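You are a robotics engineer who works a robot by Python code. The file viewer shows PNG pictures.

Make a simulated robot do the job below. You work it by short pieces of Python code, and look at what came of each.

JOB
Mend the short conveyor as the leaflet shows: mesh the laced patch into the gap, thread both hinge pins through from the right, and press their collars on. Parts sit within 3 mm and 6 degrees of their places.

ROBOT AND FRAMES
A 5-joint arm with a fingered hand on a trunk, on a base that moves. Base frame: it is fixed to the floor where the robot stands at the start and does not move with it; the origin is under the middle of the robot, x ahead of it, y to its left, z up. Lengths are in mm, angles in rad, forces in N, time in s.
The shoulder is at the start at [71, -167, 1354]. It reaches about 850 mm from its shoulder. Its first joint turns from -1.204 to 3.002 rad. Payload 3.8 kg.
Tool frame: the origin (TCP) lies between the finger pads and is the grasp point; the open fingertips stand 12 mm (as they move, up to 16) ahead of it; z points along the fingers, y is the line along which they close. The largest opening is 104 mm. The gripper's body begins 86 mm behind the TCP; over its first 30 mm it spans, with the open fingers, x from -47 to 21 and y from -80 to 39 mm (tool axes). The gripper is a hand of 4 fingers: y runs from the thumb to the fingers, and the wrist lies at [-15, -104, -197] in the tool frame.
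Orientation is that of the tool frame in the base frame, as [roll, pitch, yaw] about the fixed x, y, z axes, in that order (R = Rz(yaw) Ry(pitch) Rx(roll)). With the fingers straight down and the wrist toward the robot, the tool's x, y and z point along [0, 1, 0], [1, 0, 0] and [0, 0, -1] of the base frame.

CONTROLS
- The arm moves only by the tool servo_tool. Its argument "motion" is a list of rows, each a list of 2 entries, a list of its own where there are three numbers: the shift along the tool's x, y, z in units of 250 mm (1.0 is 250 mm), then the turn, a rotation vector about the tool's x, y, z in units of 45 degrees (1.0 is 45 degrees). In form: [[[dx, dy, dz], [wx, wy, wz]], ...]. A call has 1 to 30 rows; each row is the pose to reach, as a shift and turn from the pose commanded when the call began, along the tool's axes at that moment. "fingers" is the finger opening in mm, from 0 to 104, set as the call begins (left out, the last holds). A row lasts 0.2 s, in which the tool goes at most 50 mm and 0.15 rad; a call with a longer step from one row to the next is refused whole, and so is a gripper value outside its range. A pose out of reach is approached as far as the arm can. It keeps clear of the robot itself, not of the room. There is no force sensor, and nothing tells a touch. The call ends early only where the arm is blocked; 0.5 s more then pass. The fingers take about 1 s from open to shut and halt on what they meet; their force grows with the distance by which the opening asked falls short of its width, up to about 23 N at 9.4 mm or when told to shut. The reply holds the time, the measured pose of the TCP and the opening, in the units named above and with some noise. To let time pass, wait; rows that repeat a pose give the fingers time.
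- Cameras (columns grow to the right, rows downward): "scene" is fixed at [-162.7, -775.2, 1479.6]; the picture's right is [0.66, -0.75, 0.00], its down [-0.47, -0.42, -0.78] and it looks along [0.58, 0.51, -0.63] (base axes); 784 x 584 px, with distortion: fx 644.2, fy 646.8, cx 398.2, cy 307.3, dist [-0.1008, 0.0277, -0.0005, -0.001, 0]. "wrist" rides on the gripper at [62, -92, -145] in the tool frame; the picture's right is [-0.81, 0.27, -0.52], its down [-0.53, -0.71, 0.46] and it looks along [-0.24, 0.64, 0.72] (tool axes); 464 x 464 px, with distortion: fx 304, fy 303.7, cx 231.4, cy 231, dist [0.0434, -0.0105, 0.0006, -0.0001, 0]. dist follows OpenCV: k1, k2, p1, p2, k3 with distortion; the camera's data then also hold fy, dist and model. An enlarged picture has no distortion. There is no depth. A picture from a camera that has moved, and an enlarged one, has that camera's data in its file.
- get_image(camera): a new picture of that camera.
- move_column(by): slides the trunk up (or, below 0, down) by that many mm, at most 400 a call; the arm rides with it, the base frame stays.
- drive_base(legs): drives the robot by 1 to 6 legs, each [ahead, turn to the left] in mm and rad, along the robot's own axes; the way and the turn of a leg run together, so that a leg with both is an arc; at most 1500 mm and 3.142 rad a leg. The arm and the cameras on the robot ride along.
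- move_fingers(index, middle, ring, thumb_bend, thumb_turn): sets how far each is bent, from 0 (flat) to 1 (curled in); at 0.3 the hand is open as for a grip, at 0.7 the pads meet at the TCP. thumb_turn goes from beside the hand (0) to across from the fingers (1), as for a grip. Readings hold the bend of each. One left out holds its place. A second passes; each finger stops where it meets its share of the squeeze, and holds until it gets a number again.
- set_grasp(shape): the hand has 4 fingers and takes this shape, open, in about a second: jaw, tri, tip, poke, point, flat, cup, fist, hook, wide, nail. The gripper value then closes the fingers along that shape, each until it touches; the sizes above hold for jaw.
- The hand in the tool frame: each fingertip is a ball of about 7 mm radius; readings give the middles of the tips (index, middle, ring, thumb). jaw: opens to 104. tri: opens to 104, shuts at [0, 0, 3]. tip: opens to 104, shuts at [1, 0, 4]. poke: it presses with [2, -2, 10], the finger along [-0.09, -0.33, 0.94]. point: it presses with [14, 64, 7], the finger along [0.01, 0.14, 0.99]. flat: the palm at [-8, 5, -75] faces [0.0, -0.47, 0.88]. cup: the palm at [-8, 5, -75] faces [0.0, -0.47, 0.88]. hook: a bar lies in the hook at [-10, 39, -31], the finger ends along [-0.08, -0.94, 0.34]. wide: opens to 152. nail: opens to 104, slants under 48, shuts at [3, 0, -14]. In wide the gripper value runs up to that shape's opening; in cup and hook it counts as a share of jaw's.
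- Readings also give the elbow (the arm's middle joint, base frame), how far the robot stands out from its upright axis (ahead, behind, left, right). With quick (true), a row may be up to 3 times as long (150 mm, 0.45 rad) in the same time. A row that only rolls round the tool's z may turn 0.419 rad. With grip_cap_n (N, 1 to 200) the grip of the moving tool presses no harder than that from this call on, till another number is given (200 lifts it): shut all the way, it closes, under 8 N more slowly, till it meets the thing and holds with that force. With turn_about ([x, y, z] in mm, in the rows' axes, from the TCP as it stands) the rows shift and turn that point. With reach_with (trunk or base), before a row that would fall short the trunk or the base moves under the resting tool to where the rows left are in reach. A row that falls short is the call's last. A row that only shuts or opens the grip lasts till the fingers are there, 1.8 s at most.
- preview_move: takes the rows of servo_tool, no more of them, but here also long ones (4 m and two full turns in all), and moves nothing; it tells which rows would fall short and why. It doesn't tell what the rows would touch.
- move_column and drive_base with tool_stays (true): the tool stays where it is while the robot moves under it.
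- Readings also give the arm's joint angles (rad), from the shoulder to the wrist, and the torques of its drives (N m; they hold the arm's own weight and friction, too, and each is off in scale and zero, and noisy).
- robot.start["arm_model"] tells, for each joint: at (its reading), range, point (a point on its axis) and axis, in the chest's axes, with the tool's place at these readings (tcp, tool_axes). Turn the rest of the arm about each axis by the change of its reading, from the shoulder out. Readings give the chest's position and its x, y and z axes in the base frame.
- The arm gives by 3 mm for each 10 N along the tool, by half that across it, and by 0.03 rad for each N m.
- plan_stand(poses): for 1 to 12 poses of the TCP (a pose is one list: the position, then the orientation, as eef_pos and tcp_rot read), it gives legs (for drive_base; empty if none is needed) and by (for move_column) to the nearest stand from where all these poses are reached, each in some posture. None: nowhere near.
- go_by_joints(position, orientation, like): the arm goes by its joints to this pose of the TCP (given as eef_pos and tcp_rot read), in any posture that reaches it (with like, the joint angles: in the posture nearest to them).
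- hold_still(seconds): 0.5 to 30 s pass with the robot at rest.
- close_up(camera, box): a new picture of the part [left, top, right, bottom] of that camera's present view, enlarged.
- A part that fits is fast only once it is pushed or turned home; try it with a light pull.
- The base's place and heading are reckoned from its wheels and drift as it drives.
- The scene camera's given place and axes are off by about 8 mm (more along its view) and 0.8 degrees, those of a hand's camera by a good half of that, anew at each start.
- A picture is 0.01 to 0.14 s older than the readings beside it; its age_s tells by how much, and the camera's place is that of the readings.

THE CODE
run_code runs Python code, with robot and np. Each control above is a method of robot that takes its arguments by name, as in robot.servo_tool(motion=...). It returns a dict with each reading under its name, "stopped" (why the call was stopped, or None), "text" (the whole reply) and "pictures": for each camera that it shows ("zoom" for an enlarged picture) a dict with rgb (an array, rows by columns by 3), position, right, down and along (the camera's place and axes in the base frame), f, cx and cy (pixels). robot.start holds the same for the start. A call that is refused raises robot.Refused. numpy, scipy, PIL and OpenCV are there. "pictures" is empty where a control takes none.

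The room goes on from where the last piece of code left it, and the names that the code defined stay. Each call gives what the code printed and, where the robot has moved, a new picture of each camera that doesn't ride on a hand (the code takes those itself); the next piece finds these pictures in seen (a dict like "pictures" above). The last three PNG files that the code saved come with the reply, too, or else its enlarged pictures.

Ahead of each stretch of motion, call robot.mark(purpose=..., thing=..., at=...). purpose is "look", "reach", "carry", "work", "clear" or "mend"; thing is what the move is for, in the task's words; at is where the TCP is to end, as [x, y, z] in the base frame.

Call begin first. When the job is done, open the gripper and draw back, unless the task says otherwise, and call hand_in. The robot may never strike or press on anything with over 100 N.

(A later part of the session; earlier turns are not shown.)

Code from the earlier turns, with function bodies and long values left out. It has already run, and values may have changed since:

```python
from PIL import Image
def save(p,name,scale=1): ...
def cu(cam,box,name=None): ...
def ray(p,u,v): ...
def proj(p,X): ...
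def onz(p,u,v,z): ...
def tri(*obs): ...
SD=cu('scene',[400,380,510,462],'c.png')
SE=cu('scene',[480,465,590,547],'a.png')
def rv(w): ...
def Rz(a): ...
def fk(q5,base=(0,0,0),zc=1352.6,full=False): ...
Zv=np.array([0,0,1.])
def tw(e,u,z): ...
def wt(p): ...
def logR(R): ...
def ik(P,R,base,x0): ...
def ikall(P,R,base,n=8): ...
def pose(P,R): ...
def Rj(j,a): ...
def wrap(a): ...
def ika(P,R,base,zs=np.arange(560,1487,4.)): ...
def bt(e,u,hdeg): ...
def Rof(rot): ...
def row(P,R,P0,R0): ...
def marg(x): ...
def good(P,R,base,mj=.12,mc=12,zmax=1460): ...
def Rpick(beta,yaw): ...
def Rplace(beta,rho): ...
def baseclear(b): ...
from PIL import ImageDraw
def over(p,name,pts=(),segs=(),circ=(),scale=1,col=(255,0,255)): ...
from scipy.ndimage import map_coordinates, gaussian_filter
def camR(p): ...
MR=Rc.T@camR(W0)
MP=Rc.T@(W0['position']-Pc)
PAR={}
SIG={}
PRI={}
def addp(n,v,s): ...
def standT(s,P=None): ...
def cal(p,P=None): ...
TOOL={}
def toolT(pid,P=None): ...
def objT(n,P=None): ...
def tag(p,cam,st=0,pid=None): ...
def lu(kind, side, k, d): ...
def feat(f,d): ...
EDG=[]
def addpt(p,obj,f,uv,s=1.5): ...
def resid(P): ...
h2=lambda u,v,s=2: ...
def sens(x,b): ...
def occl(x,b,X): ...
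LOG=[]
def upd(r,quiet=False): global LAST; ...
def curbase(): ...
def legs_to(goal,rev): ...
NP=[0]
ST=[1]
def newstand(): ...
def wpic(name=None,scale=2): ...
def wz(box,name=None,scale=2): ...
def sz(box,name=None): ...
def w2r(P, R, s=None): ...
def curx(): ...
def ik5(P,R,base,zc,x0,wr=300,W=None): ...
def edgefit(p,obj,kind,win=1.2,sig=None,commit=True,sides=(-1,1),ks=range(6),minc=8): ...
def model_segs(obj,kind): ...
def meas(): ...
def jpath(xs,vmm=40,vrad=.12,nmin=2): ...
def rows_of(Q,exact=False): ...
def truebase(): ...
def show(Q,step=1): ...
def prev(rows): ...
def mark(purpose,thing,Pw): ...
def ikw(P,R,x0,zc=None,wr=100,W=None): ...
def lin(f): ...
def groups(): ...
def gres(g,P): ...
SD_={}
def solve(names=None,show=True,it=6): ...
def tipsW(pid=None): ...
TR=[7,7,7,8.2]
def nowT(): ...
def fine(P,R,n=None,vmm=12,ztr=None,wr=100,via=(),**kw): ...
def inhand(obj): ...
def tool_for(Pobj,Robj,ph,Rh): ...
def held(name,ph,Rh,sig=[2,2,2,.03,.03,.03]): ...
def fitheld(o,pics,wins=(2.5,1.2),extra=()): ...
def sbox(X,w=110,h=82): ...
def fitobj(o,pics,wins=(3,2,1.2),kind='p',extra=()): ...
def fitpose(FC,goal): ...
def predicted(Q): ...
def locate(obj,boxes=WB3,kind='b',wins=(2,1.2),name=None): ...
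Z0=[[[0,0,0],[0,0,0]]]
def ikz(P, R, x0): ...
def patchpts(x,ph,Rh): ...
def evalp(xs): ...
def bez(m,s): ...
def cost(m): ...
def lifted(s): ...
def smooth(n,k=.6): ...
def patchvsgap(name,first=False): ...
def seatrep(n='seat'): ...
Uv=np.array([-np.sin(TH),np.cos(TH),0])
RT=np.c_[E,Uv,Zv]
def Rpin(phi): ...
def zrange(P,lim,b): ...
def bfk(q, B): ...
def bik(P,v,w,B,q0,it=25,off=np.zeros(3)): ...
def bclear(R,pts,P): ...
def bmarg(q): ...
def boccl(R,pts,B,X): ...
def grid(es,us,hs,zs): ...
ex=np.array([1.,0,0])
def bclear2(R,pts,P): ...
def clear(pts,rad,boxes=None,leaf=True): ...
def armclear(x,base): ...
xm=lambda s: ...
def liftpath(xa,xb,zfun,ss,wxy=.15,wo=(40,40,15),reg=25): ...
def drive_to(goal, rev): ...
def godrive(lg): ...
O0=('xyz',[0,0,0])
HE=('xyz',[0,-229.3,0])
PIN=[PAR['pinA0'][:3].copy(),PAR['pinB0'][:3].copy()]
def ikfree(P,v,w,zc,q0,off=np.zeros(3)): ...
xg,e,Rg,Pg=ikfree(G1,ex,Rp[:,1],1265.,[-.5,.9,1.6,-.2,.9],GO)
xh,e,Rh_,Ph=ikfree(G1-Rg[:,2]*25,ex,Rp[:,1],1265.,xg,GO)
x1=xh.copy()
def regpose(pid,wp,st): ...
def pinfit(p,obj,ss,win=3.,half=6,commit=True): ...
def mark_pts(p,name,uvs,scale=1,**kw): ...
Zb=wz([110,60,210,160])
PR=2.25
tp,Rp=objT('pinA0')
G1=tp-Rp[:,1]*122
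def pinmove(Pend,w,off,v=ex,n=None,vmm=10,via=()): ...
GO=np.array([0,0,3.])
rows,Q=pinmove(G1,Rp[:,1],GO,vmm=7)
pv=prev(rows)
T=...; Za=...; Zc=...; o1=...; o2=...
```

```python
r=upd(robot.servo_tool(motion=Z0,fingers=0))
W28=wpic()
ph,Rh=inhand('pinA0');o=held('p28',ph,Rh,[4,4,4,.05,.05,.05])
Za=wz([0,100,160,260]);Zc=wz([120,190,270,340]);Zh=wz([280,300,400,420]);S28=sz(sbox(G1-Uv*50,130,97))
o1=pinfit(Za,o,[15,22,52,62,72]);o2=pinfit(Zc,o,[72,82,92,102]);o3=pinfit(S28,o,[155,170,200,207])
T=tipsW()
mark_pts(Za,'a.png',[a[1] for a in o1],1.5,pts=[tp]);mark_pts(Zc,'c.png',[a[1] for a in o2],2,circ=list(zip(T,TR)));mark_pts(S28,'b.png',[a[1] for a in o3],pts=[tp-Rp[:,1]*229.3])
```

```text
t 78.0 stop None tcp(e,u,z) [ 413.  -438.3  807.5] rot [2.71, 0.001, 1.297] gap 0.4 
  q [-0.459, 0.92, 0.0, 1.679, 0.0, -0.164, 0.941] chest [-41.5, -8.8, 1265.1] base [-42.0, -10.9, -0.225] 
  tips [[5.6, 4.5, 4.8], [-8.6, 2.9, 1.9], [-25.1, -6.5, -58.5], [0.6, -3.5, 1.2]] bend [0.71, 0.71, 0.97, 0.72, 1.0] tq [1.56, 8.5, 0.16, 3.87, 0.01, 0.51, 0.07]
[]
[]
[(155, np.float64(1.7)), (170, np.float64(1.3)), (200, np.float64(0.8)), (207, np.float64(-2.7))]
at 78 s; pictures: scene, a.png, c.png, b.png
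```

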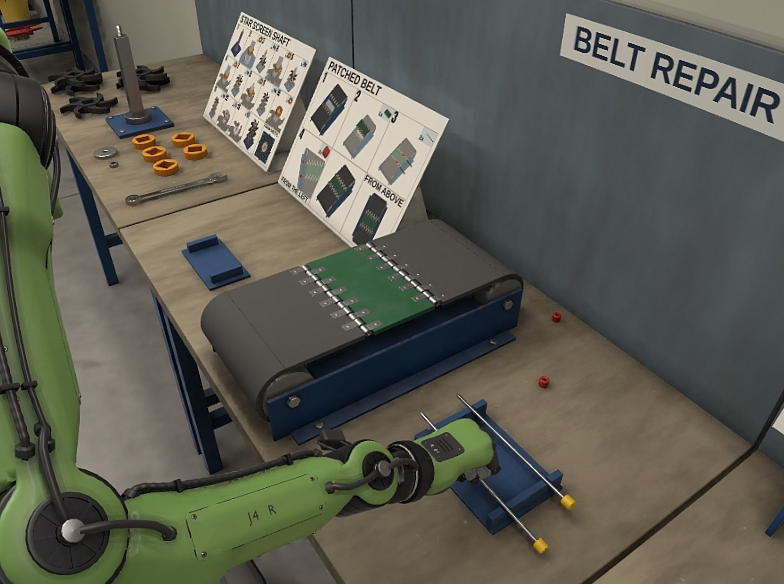

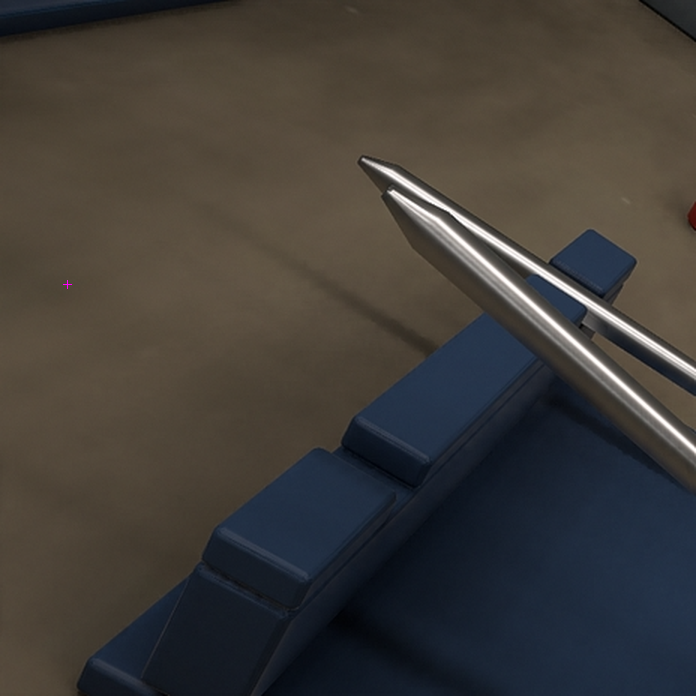

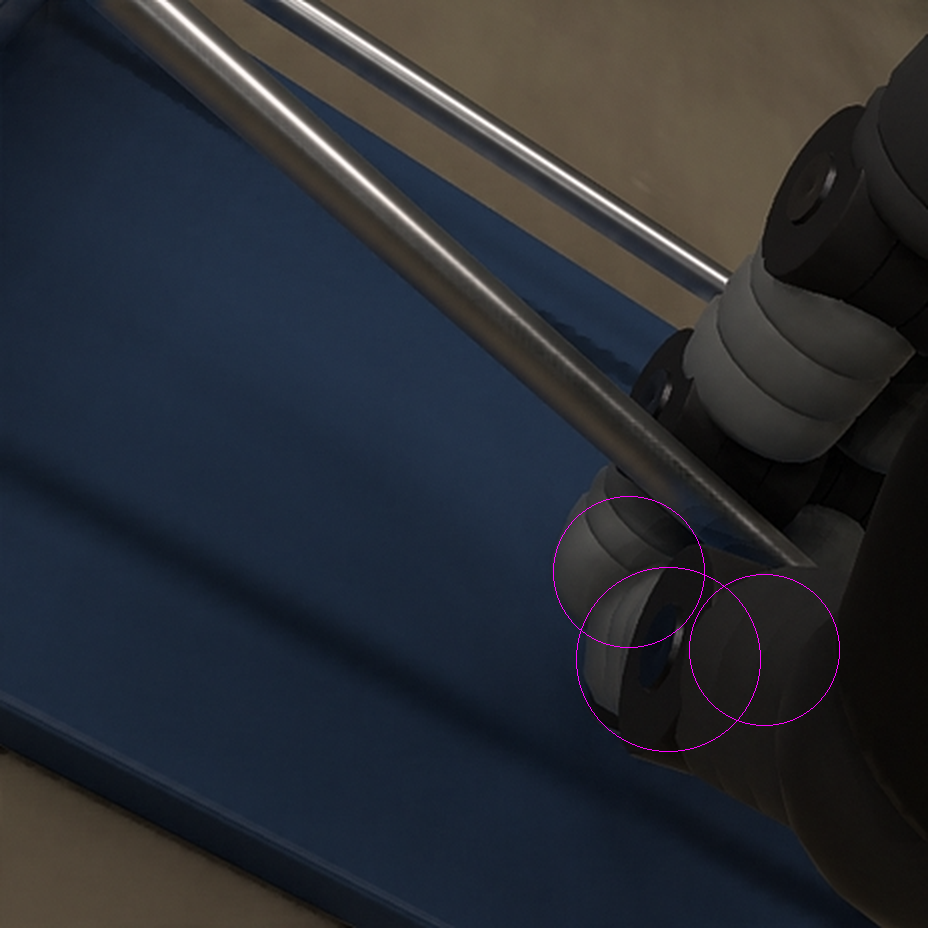

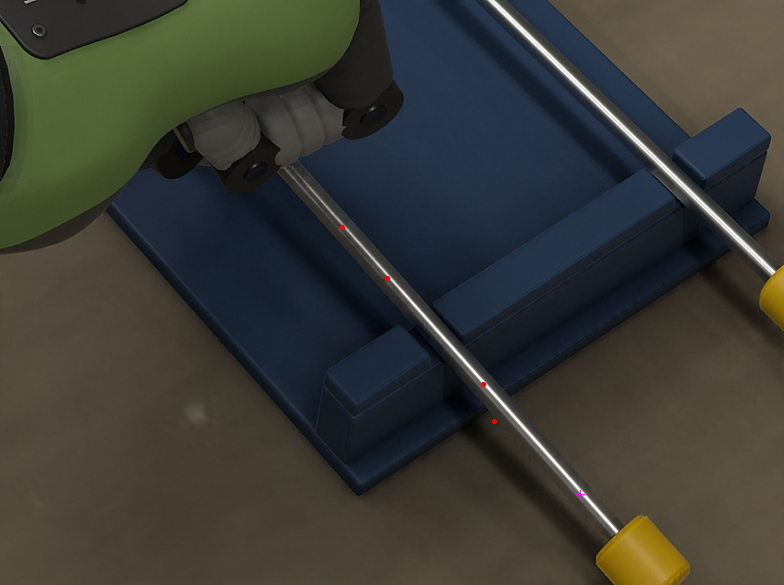

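```python
EDG[:]=[e for e in EDG if e[1]!=o]
mark('mend','near hinge pin',G1)
r=upd(robot.servo_tool(motion=Z0,fingers=8))
W29=wpic();Za=wz([0,100,160,260]);Zc=wz([120,190,270,340]);S29=sz([440,450,580,555])
addp('pinA1',PAR['pinA0']+np.r_[-Uv*20,0,0,0],[10,10,1.5,.02,1e-4,.02])
o1=pinfit(Za,'pinA1',[7,32,42,52]);o2=pinfit(Zc,'pinA1',[52,62,72,82]);o3=pinfit(S29,'pinA1',[135,150,180,195])
T=tipsW();tp,Rp=objT('pinA1')
mark_pts(Za,'a.png',[a[1] for a in o1],1.5,pts=[tp]);mark_pts(Zc,'c.png',[a[1] for a in o2],2,circ=list(zip(T,TR)));mark_pts(S29,'b.png',[a[1] for a in o3],pts=[tp-Rp[:,1]*229.3])
```

```text
t 79.3 stop None tcp(e,u,z) [ 412.8 -438.1  807.8] rot [2.71, 0.001, 1.297] gap 7.7 
  q [-0.459, 0.92, 0.0, 1.679, 0.0, -0.164, 0.942] chest [-41.8, -8.6, 1265.1] base [-42.0, -10.9, -0.225] 
  tips [[9.1, 12.1, 4.1], [-7.2, 11.5, 4.3], [-24.4, -6.7, -54.8], [-0.2, -12.6, 2.8]] bend [0.67, 0.67, 0.95, 0.67, 1.0] tq [1.82, 8.89, 0.21, 3.93, 0.0, 0.46, 0.07]
[(7, np.float64(1.1)), (32, np.float64(-0.3)), (42, np.float64(-0.3))]
[(52, np.float64(-0.3)), (62, np.float64(-0.3)), (72, np.float64(-0.3)), (82, np.float64(-0.3))]
[(135, np.float64(-0.7)), (150, np.float64(-0.8)), (180, np.float64(-0.7)), (195, np.float64(-0.5))]
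at 79 s; pictures: scene, a.png, c.png, b.png
```

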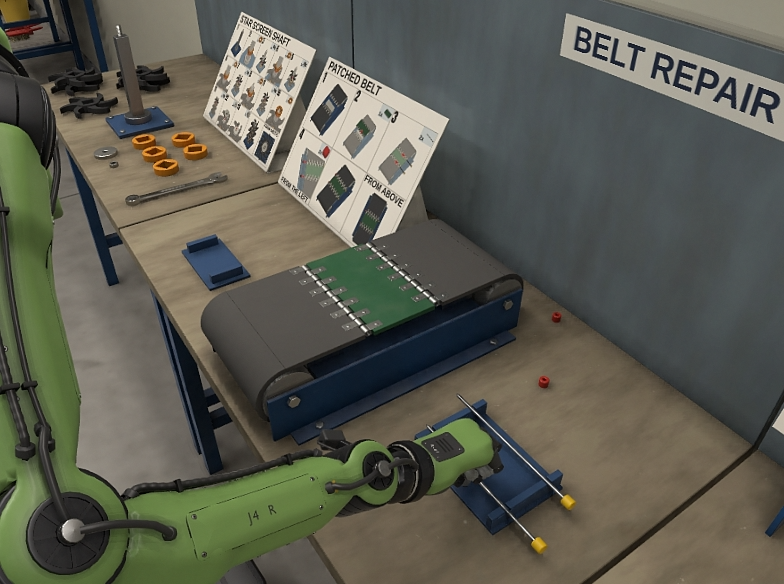

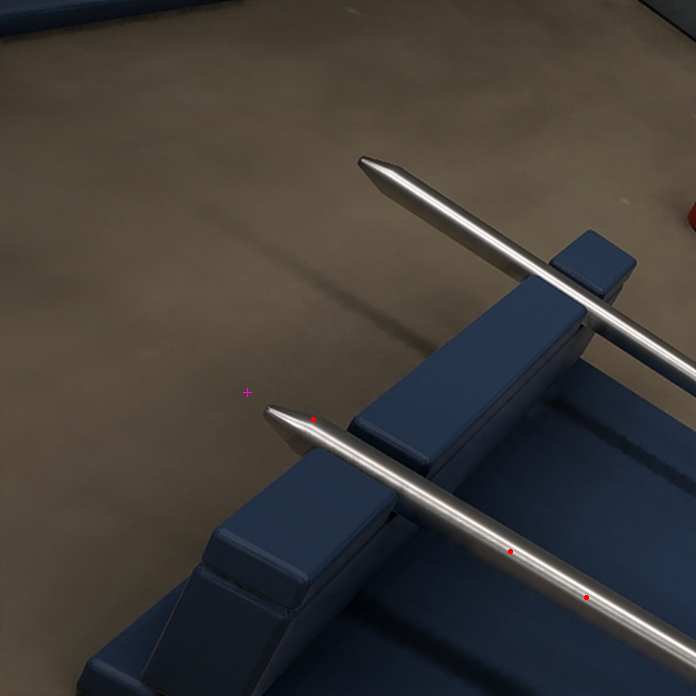

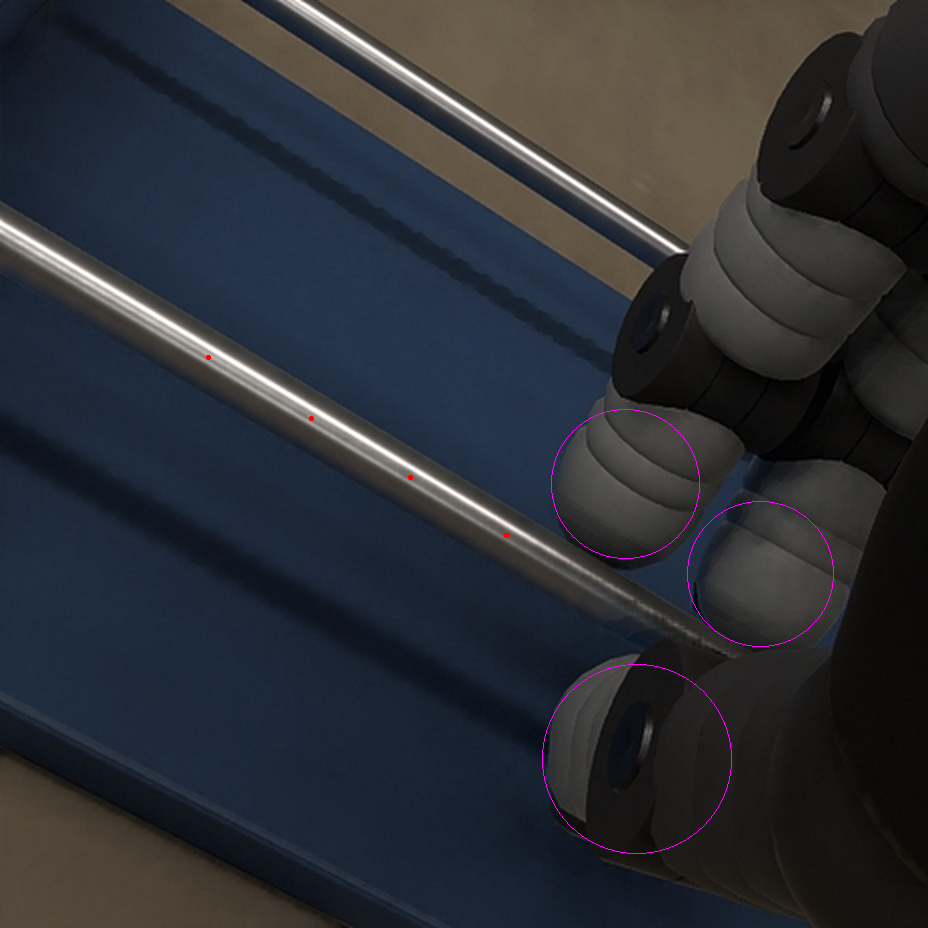

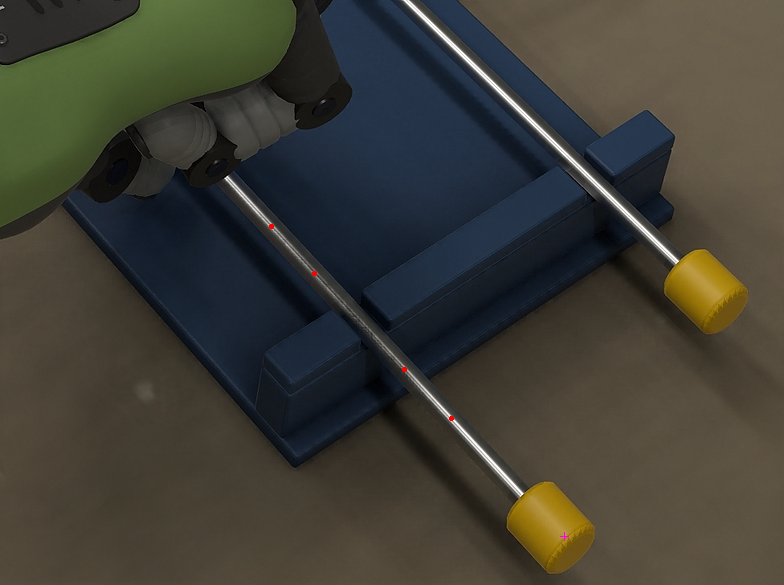

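```python
addpt(Za,'pinA1',O0,h2(268,409,1.5),1);addpt(S29,'pinA1',HE,(571,548),2)
EDG[:]=[e for e in EDG if not(e[1]=='pinA1' and e[2][1][1]==3)]
SIG['pinA1'][2]=.4;PRI['pinA1'][2]=805.4
solve(['pinA1','pn29'],show=['pinA1','pn29'])
tp,Rp=objT('pinA1');G1=tp-Rp[:,1]*120;P,R=nowT();print('pin in tool',R.T@(G1-P),R.T@Rp[:,1])
GO=np.array([0,-.4,4.2])
rows,Q=pinmove(G1,Rp[:,1],GO,vmm=7)
r=upd(robot.servo_tool(motion=rows),True)
def pincheck(obj,s1,s2,names=('a.png','c.png'),solv=True):
    wpic();Za=wz([0,100,160,260]);Zc=wz([120,190,270,340]);o1=pinfit(Za,obj,s1);o2=pinfit(Zc,obj,s2)
    if solv: solve(['pn%d'%NP[0]],show=['pn%d'%NP[0]])
    T=tipsW();t_,R_=objT(obj)
    mark_pts(Za,names[0],[a[1] for a in o1],1.5,pts=[t_]);mark_pts(Zc,names[1],[a[1] for a in o2],2,circ=list(zip(T,TR)));return Za,Zc
Za,Zc=pincheck('pinA1',[32,42,52,62],[72,82,92,102]);P,R=nowT();print('pin in tool',R.T@(G1-P),R.T@Rp[:,1])
```

```text
rms 0.25 n 14 max 0.5
pinA1 [324.7535, -427.4988, 805.4475, -0.0025, -0.0, -0.2576] +- [0.598, 0.509, 0.387, 0.005, 0.0, 0.005]
pn29 [0.0001, 0.0004, 0.0, -0.1188, 0.0311, -0.1812] +- [0.002, 0.002, 0.002, 0.541, 0.489, 0.451]
pin in tool [-21.972  -1.074   1.085] [1.    0.002 0.001]
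n 4 end [  -0.47    0.98    1.64   -0.12    1.   1265.1 ] marg 0.68 z [ 0.41 -0.   -0.91]
[(32, np.float64(0.3)), (42, np.float64(0.3)), (52, np.float64(0.3)), (62, np.float64(0.2))]
[(72, np.float64(0.2)), (82, np.float64(0.1)), (92, np.float64(0.1)), (102, np.float64(0.1))]
rms 0.33 n 8 max 0.5
pn30 [-0.0008, 0.0005, 0.0007, -0.0829, 0.0232, -0.1214] +- [0.002, 0.002, 0.002, 0.525, 0.594, 0.423]
pin in tool [0.203 0.292 5.354] [ 1.    -0.002 -0.   ]
at 81 s; pictures: scene, a.png, c.png
```

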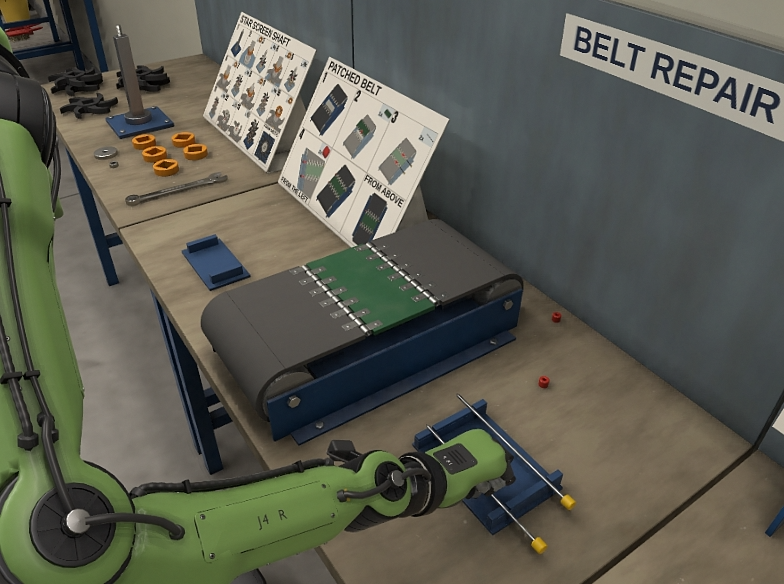

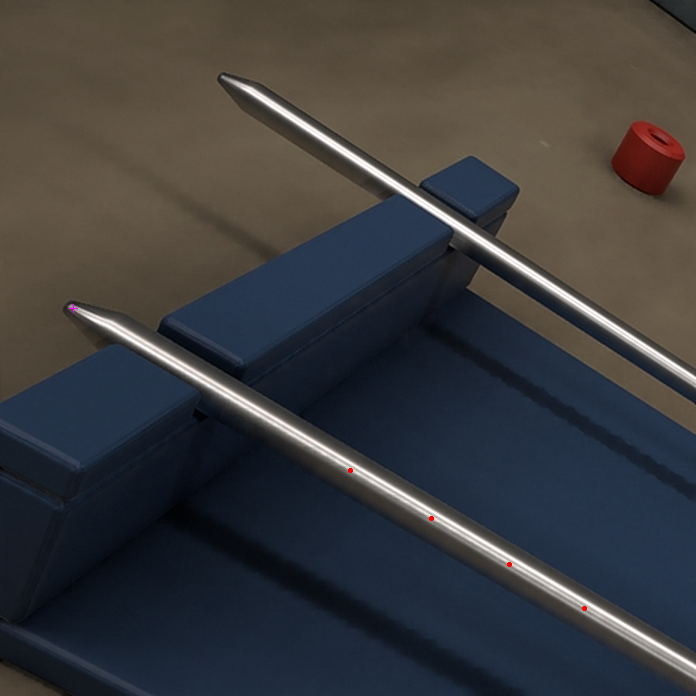

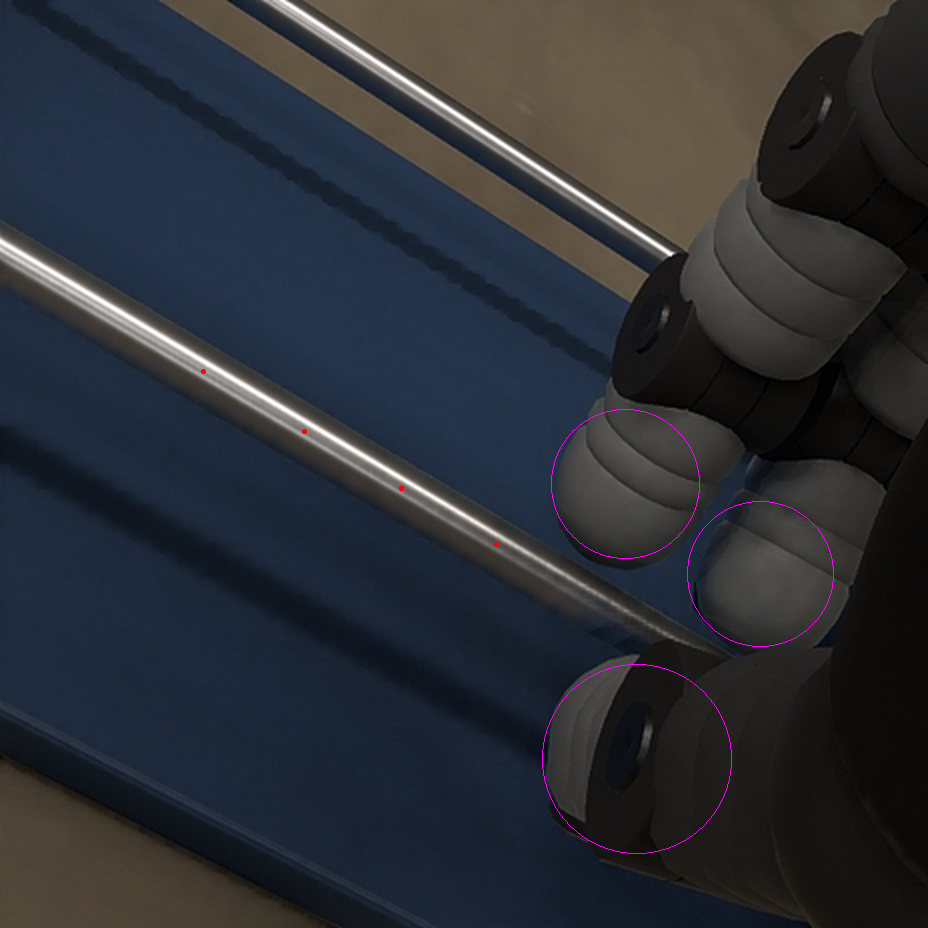

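```python
addpt(Za,'pinA1',O0,h2(69,306,1.5),.8);addpt(Za,'pinB0',O0,h2(221,76,1.5),.8);addpt(Za,'col1',O0,h2(658,134,1.5),.8)
Zh=wz([270,290,370,390]);Zb=wz([100,20,180,100]);tp,Rp=objT('pinA1')
solve(['pn30','pn29','pinA1'],show=['pn30','pinA1']);tp,Rp=objT('pinA1');G1=tp-Rp[:,1]*120;P,R=nowT();print('pin in tool',R.T@(G1-P),R.T@Rp[:,1])
over(cal(Zh),'a.png',pts=[tp-Rp[:,1]*216,tp-Rp[:,1]*229.3],segs=[(tp,tp-Rp[:,1]*229.3)],scale=1.5);over(cal(Zb),'b.png',pts=[PAR['col2'][:3]],scale=1.5)
print(LOG[-1]['eef_pos'],LOG[-2]['eef_pos'])
```

```text
rms 0.58 n 28 max 2.5
pn30 [-0.0005, 0.0021, -0.0027, -0.0328, -0.2859, 0.1774] +- [0.002, 0.001, 0.001, 0.481, 0.359, 0.404]
pinA1 [325.1253, -427.7239, 805.3669, -0.0013, -0.0, -0.2592] +- [0.501, 0.2, 0.34, 0.003, 0.0, 0.003]
pin in tool [0.863 0.59  5.812] [ 1.    -0.003 -0.002]
[280.8, -548.0, 809.2] [288.7, -528.2, 807.8]
at 81 s; pictures: a.png, b.png
```

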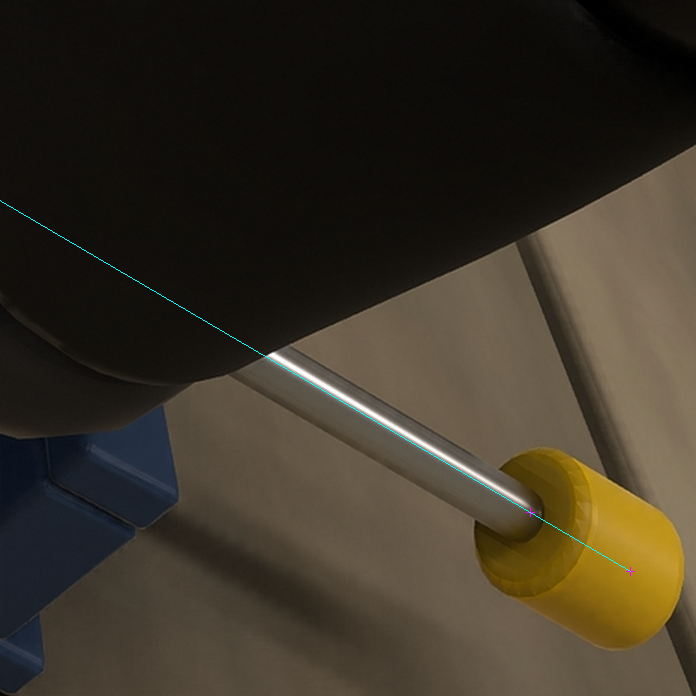

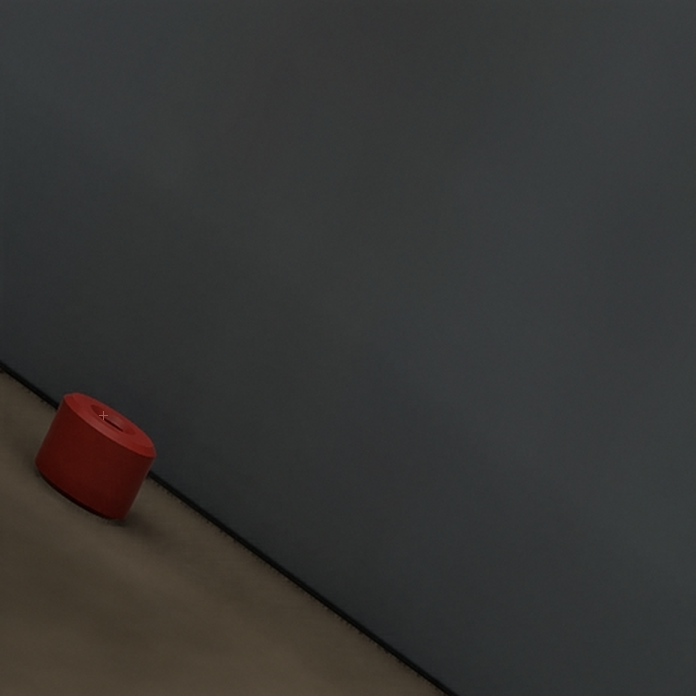

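```python
addpt(Zb,'col2',O0,h2(110,416,1.5),1)
rows,Q=pinmove(G1,Rp[:,1],np.array([0,-.2,3.9]),n=2)
r=upd(robot.servo_tool(motion=rows),True)
r=upd(robot.servo_tool(motion=Z0,fingers=2,grip_cap_n=7))
Za,Zc=pincheck('pinA1',[32,42,52,62],[72,82,92,102],solv=False);P,R=nowT();print('pin in tool',R.T@(G1-P),R.T@Rp[:,1])
```

```text
n 2 end [  -0.47    0.97    1.62   -0.1     0.99 1265.1 ] marg 0.68 z [ 0.42  0.   -0.91]
t 82.2 stop None tcp(e,u,z) [ 413.1 -459.   808.1] rot [2.712, 0.004, 1.295] gap 2.6 
  q [-0.464, 0.962, 0.0, 1.625, 0.0, -0.112, 0.983] chest [-41.7, -8.7, 1265.1] base [-42.0, -10.9, -0.225] 
  tips [[8.7, 8.3, 3.6], [-8.0, 7.1, 3.8], [-24.5, -7.4, -58.3], [0.0, -8.5, 3.4]] bend [0.7, 0.7, 0.96, 0.69, 1.0] tq [1.68, 8.8, 0.15, 3.31, 0.02, 0.49, 0.04]
[(32, np.float64(1.1)), (42, np.float64(1.0)), (52, np.float64(0.8)), (62, np.float64(0.7))]
[(72, np.float64(0.5)), (82, np.float64(0.4)), (92, np.float64(0.3)), (102, np.float64(0.2))]
pin in tool [-0.201 -0.698  2.435] [ 1.     0.002 -0.004]
at 82 s; pictures: scene, a.png, c.png
```

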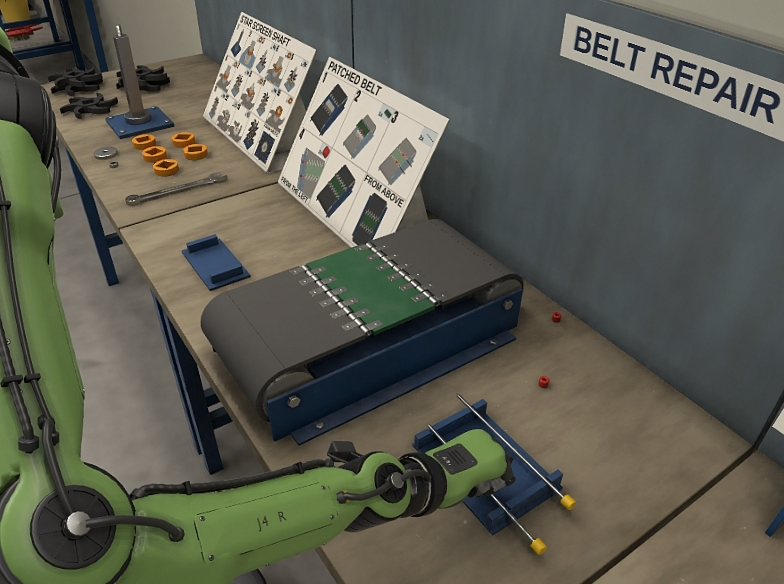

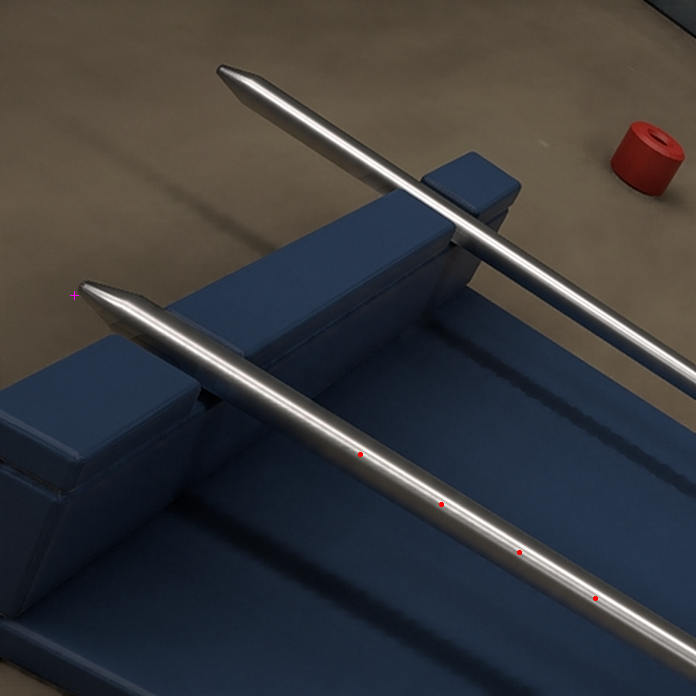

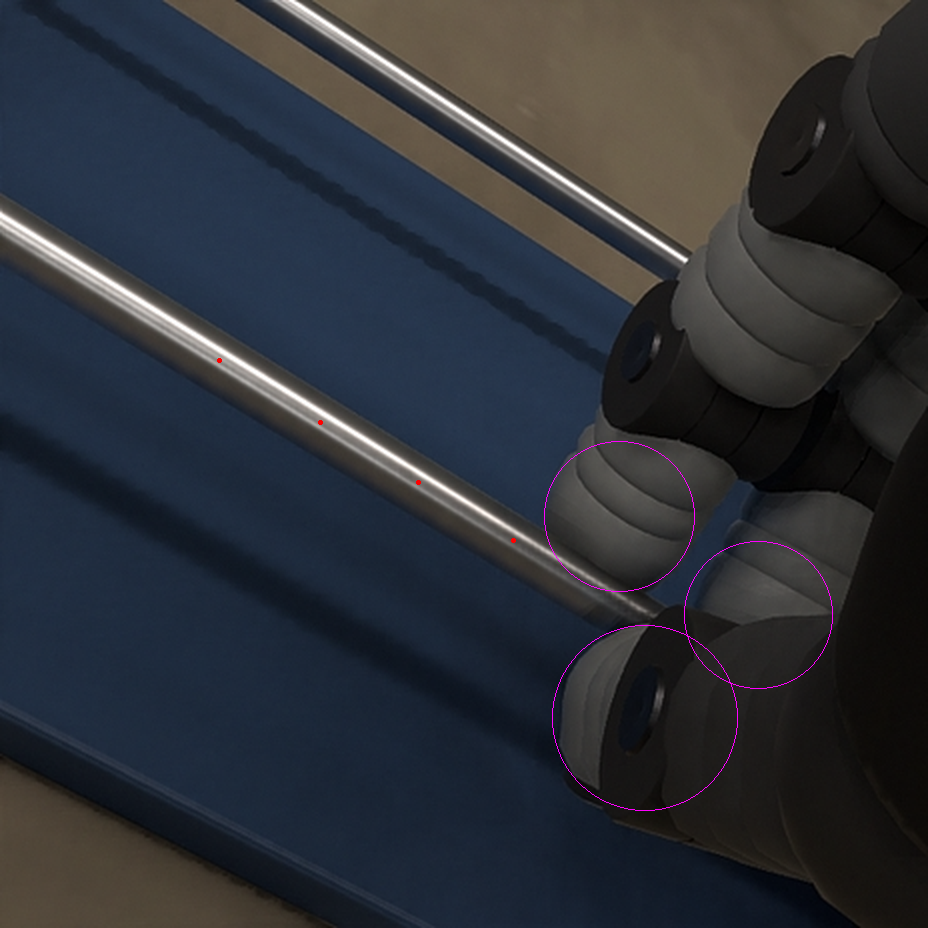

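```python
EDG[:]=[e for e in EDG if not(e[0] is Za or e[0] is Zc)]
ph,Rh=inhand('pinA1');P,R=nowT()
mark('carry','near hinge pin',tw(408,-232,890))
rows,Q=pinmove(P+Zv*14,R[:,0],np.zeros(3),n=3)
r=upd(robot.servo_tool(motion=rows))
def pinheld(ph,Rh,sig=[3,3,3,.05,1e-4,.05],scene=None,win=4.):
    wpic();n='p%d'%NP[0];o=held(n,ph,Rh,sig);PAR[n][3:]=0;SIG[n][3:]=[1e-4,sig[3],sig[5]]
    Za=wz([0,100,160,260]);Zc=wz([120,190,270,340]);Zh=wz([270,290,370,390]);t_,R_=objT(o)
    Sa=sz(sbox(t_-R_[:,1]*20,90,67));Sb=sz(sbox(t_-R_[:,1]*190,110,82));D=dict(o=o,Za=Za,Zc=Zc,Zh=Zh,Sa=Sa,Sb=Sb)
    for w in (win,1.2):
        D['e']=[pinfit(Za,o,[15,25,35,45,55],w),pinfit(Zc,o,[68,78,88,98],w),pinfit(Zh,o,[200],w),pinfit(Sa,o,[12,24,36] if scene is None else scene[0],w),pinfit(Sb,o,[165,178,191,204] if scene is None else scene[1],w)]
        solve([n,'pn%d'%NP[0]],show=False)
    pinshow(D);return D
def pinshow(D):
    o=D['o'];t_,R_=objT(o);ph,Rh=inhand(o);k=-ph[0]/Rh[0,1];print('tip in tool',ph.round(2),'dir',Rh[:,1].round(4),'at pinch',(ph+Rh[:,1]*k).round(2),'sd',SD_[o[0]].round(3))
    print('tip',wt(t_).round(2),'dir',wt(R_[:,1]).round(4));E_=D['e'];kw=dict(pts=[t_,t_-R_[:,1]*216,t_-R_[:,1]*229.3])
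    mark_pts(D['Za'],'a.png',[a[1] for a in E_[0]],1.5,**kw);mark_pts(D['Sa'],'b.png',[a[1] for a in E_[3]],**kw);mark_pts(D['Sb'],'c.png',[a[1] for a in E_[4]],**kw)
import builtins
_pf=pinfit
def pinfit(p,obj,ss,win=3.,half=6,commit=True):
    import io,contextlib
    with contextlib.redirect_stdout(io.StringIO()): out=_pf(p,obj,ss,win,half,commit)
    print(' '.join('%d:%.1f'%(a[0],a[2]) for a in out),end=' | ');return out
D=pinheld(ph,Rh)
```

```text
n 3 end [  -0.49    1.03    1.68   -0.16    1.05 1265.1 ] marg 0.66 z [ 0.39 -0.   -0.92]
t 83.2 stop None tcp(e,u,z) [ 412.3 -458.5  821. ] rot [2.737, -0.005, 1.293] gap 1.2 
  q [-0.496, 1.026, 0.0, 1.674, 0.0, -0.152, 1.056] chest [-41.8, -8.7, 1265.1] base [-42.0, -10.9, -0.225] 
  tips [[8.7, 6.7, 3.4], [-8.0, 7.0, 4.2], [-24.4, -5.3, -64.9], [0.0, -8.5, 3.4]] bend [0.7, 0.7, 1.0, 0.69, 1.0] tq [1.72, 9.46, 0.13, 3.54, 0.0, 0.45, 0.1]
15:3.0 45:3.8 55:3.2 | 68:2.5 78:1.9 88:1.4 98:0.8 | 200:-2.6 | 12:2.2 24:1.6 36:1.5 | 165:-2.0 178:-2.3 191:-2.9 204:-2.9 | 15:1.1 35:0.9 45:0.8 55:0.5 | 68:0.3 78:0.0 88:-0.2 98:-0.4 | 200:0.6 | 12:-0.0 24:-0.2 36:-0.0 | 165:0.0 178:0.0 191:-0.6 204:-0.0 | tip in tool [119.46   1.81  -4.75] dir [ 0.999  0.026 -0.042] at pinch [ 0.   -1.33  0.27] sd [2.996 0.739 1.194 0.    0.006 0.003]
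tip [ 422.33 -330.68  825.71] dir [0.01  0.999 0.052]
at 83 s; pictures: scene, a.png, b.png, c.png
```

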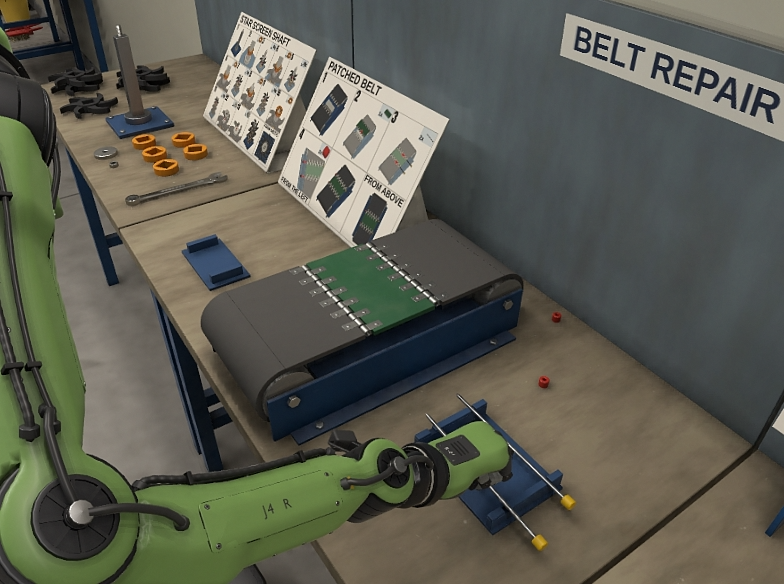

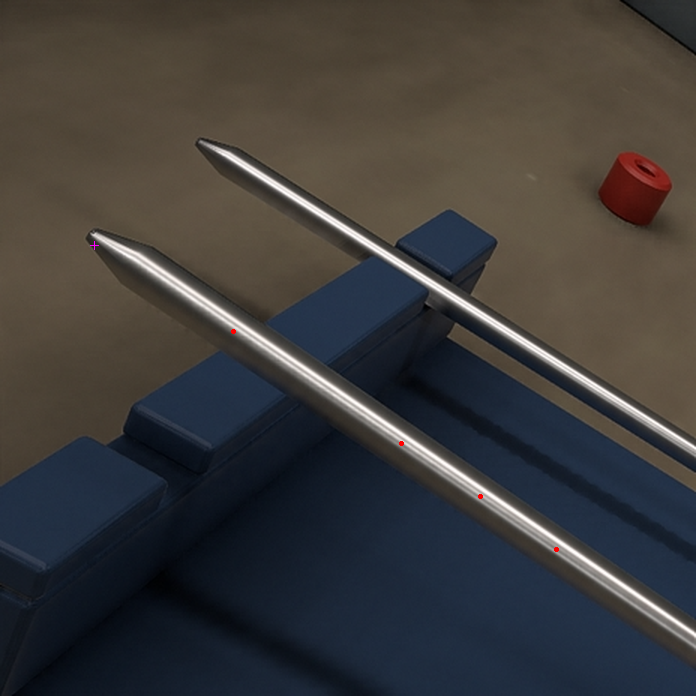

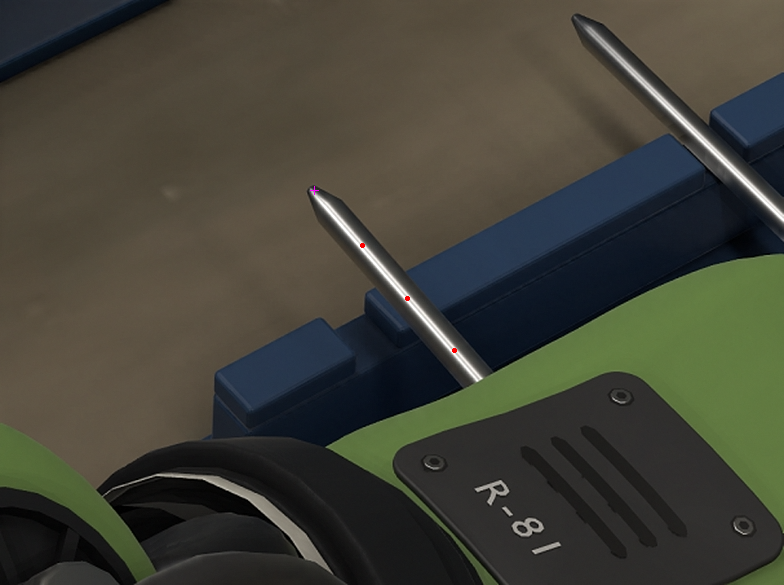

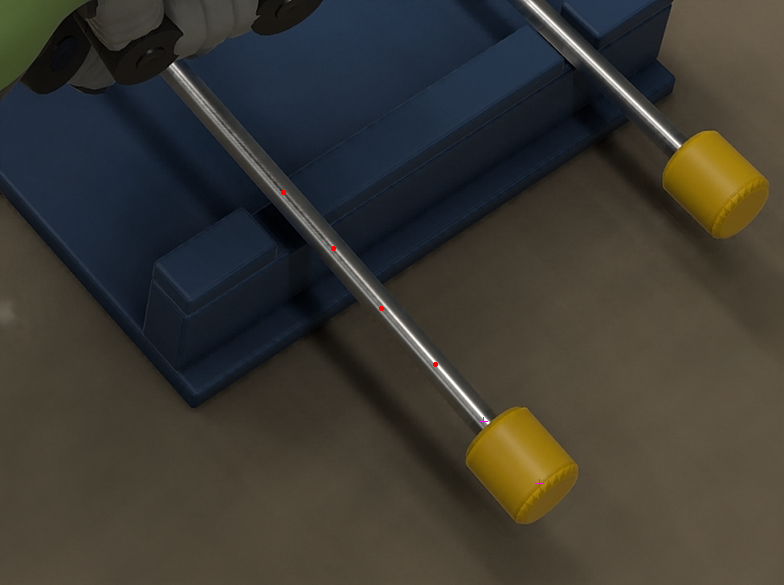

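```python
o=D['o'];addpt(D['Za'],o,O0,h2(91,235,1.5),.8);addpt(D['Sa'],o,O0,(313,190),1.2);addpt(D['Sb'],o,HE,(551,494),2)
addpt(D['Za'],'pinB0',O0,h2(199,142,1.5),.8);addpt(D['Za'],'col1',O0,h2(647,167,1.5),.8)
def pinrefit(D,scene=None):
    o=D['o'];solve([o[0],'pn%d'%NP[0]],show=False)
    D['e']=[pinfit(D['Za'],o,[15,25,35,45,55],1.),pinfit(D['Zc'],o,[68,78,88,98],1.),pinfit(D['Zh'],o,[200],1.),pinfit(D['Sa'],o,[12,24,36] if scene is None else scene[0],1.),pinfit(D['Sb'],o,[165,178,191,204] if scene is None else scene[1],1.)]
    solve([o[0],'pn%d'%NP[0]],show=[o[0],'pn%d'%NP[0]]);pinshow(D)
pinrefit(D)
t_,R_=objT(o);mark_pts(D['Zh'],'a.png',[a[1] for a in D['e'][2]],1.5,pts=[t_-R_[:,1]*216,t_-R_[:,1]*229.3]);mark_pts(D['Zc'],'b.png',[a[1] for a in D['e'][1]],2,circ=list(zip(tipsW(),TR)))
```

```text
15:0.0 25:0.3 35:0.1 45:-0.0 55:-0.0 | 68:-0.1 78:-0.2 88:-0.3 98:-0.4 |  | 12:0.1 24:-0.1 36:0.1 | 165:0.1 178:0.0 191:0.3 204:0.0 | rms 0.71 n 26 max 2.3
p32 [119.2144, 0.9601, -7.3856, -0.0, 0.0741, 0.017] +- [0.285, 0.387, 0.599, 0.0, 0.004, 0.002]
pn32 [0.0002, -0.0001, -0.0021, -0.4186, -0.683, 0.1592] +- [0.002, 0.001, 0.001, 0.491, 0.326, 0.414]
tip in tool [119.21   0.96  -7.39] dir [ 0.997  0.019 -0.078] at pinch [ 0.   -1.35  1.92] sd [0.285 0.387 0.599 0.    0.004 0.002]
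tip [ 420.85 -332.01  828.27] dir [-0.008  0.997  0.082]
at 83 s; pictures: c.png, a.png, b.png
```

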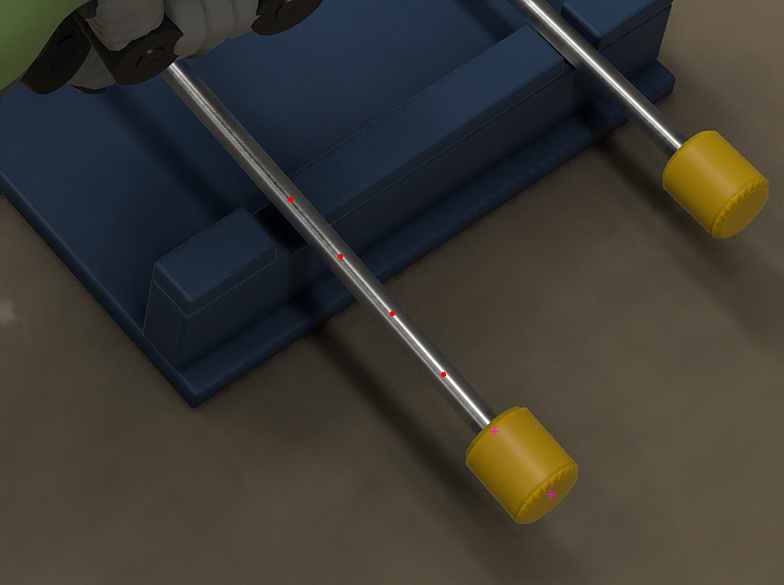

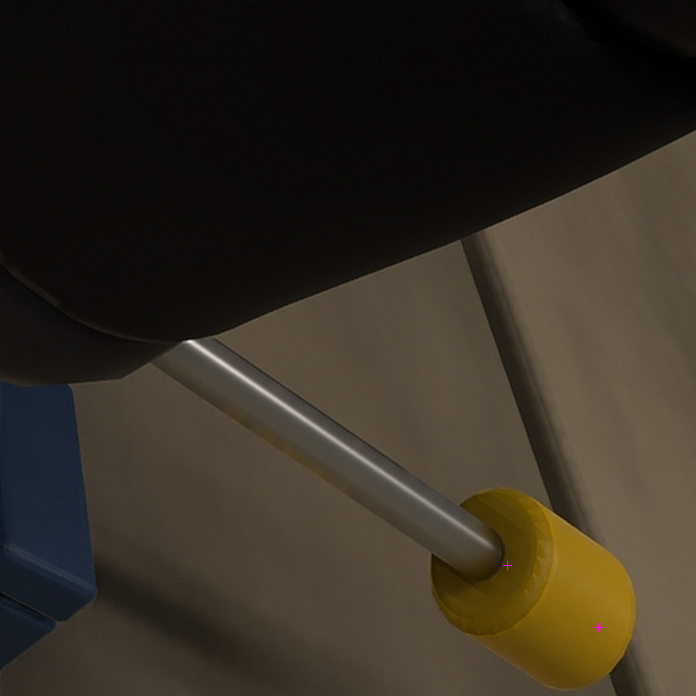

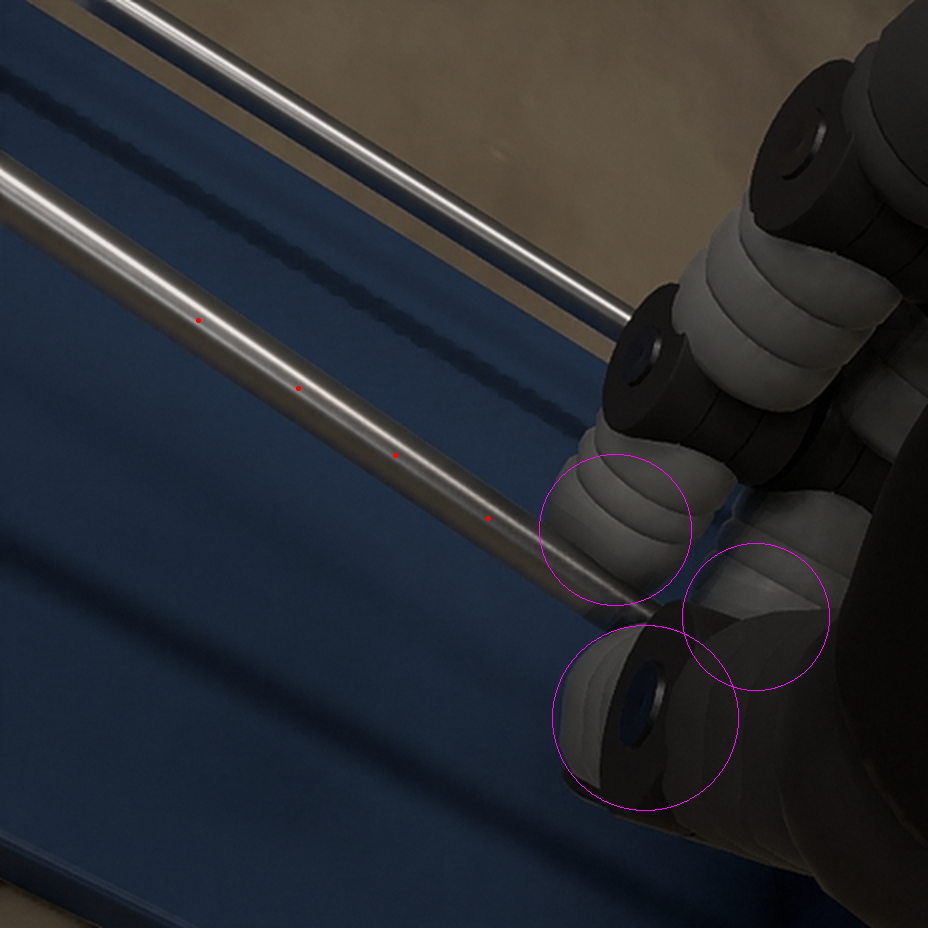

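```python
HF_=('xyz',[0,-214,0])
def hinge(side):
    tc,Rcv=objT('conv');ts,Rs_=objT('seat');a=tc+Rcv@[side*60,0,0];b=ts+Rs_@[side*60,0,0];w=(Rcv[:,1]+Rs_[:,1])/2;return (a+b)/2,w/np.linalg.norm(w)
ph,Rh=inhand(o);HA,HW=hinge(-1);print(wt(HA),wt(HW))
mark('carry','near hinge pin',HA-HW*(100+120))
r=upd(robot.move_column(by=72),True);wpic()
rows,Q=pinmove(HA-HW*122,HW,ph,v=Rh[:,1],vmm=20);pv=prev(rows);print(pv);show(Q,3)
if pv.startswith('every'):
    r=upd(robot.servo_tool(motion=rows));D=pinheld(ph,Rh)
```

```text
[ 407.848 -113.588  887.905] [-0.002  1.     0.   ]
n 5 end [  -0.46    0.77    1.96   -0.51    0.73 1337.4 ] marg 0.55 z [ 0.37 -0.07 -0.93]
every row is in reach
[  -0.5     1.01    1.72   -0.21    1.02 1337.4 ] [ 420. -436.  893.] z [ 0.39 -0.01 -0.92] x [-0.    1.   -0.01] clr 80
[  -0.47    0.82    1.93   -0.46    0.79 1337.4 ] [ 410. -367.  891.] z [ 0.37 -0.06 -0.93] x [ 0.01  1.   -0.06] clr 80
[  -0.46    0.77    1.96   -0.51    0.73 1337.4 ] [ 408. -354.  890.] z [ 0.37 -0.07 -0.93] x [ 0.01  1.   -0.08] clr 80
t 86.0 stop None tcp(e,u,z) [ 399.9 -361.8  888.7] rot [2.765, 0.078, 1.289] gap 1.2 
  q [-0.459, 0.77, 0.0, 1.955, 0.0, -0.511, 0.728] chest [-42.4, -8.2, 1337.2] base [-42.0, -10.9, -0.225] 
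  tips [[8.7, 6.7, 3.4], [-8.0, 7.0, 4.2], [-24.4, -5.3, -64.9], [0.0, -8.5, 3.4]] bend [0.7, 0.7, 1.0, 0.69, 1.0] tq [1.25, 7.47, 0.14, 5.5, 0.0, 0.59, 0.11]
15:1.2 25:1.1 35:0.3 45:0.6 55:0.5 | 68:0.3 78:0.1 88:0.3 98:-0.1 | 200:-2.6 | 12:-1.1 24:-0.9 36:-1.0 | 165:0.0 178:-0.1 191:-0.1 204:-0.2 | 15:-0.1 25:-0.0 35:-0.5 45:-0.1 55:0.1 | 68:0.1 78:0.2 88:0.2 98:0.3 | 200:-0.3 | 12:-0.5 24:-0.0 36:-0.0 | 165:0.2 178:0.0 191:-0.1 204:-0.2 | tip in tool [118.53  -0.48 -12.36] dir [ 0.991  0.003 -0.138] at pinch [ 0.   -0.86  4.1 ] sd [2.977 0.842 1.383 0.    0.006 0.003]
tip [ 404.1  -234.4   889.49] dir [-0.04   0.998  0.048]
at 86 s; pictures: scene, a.png, b.png, c.png
```

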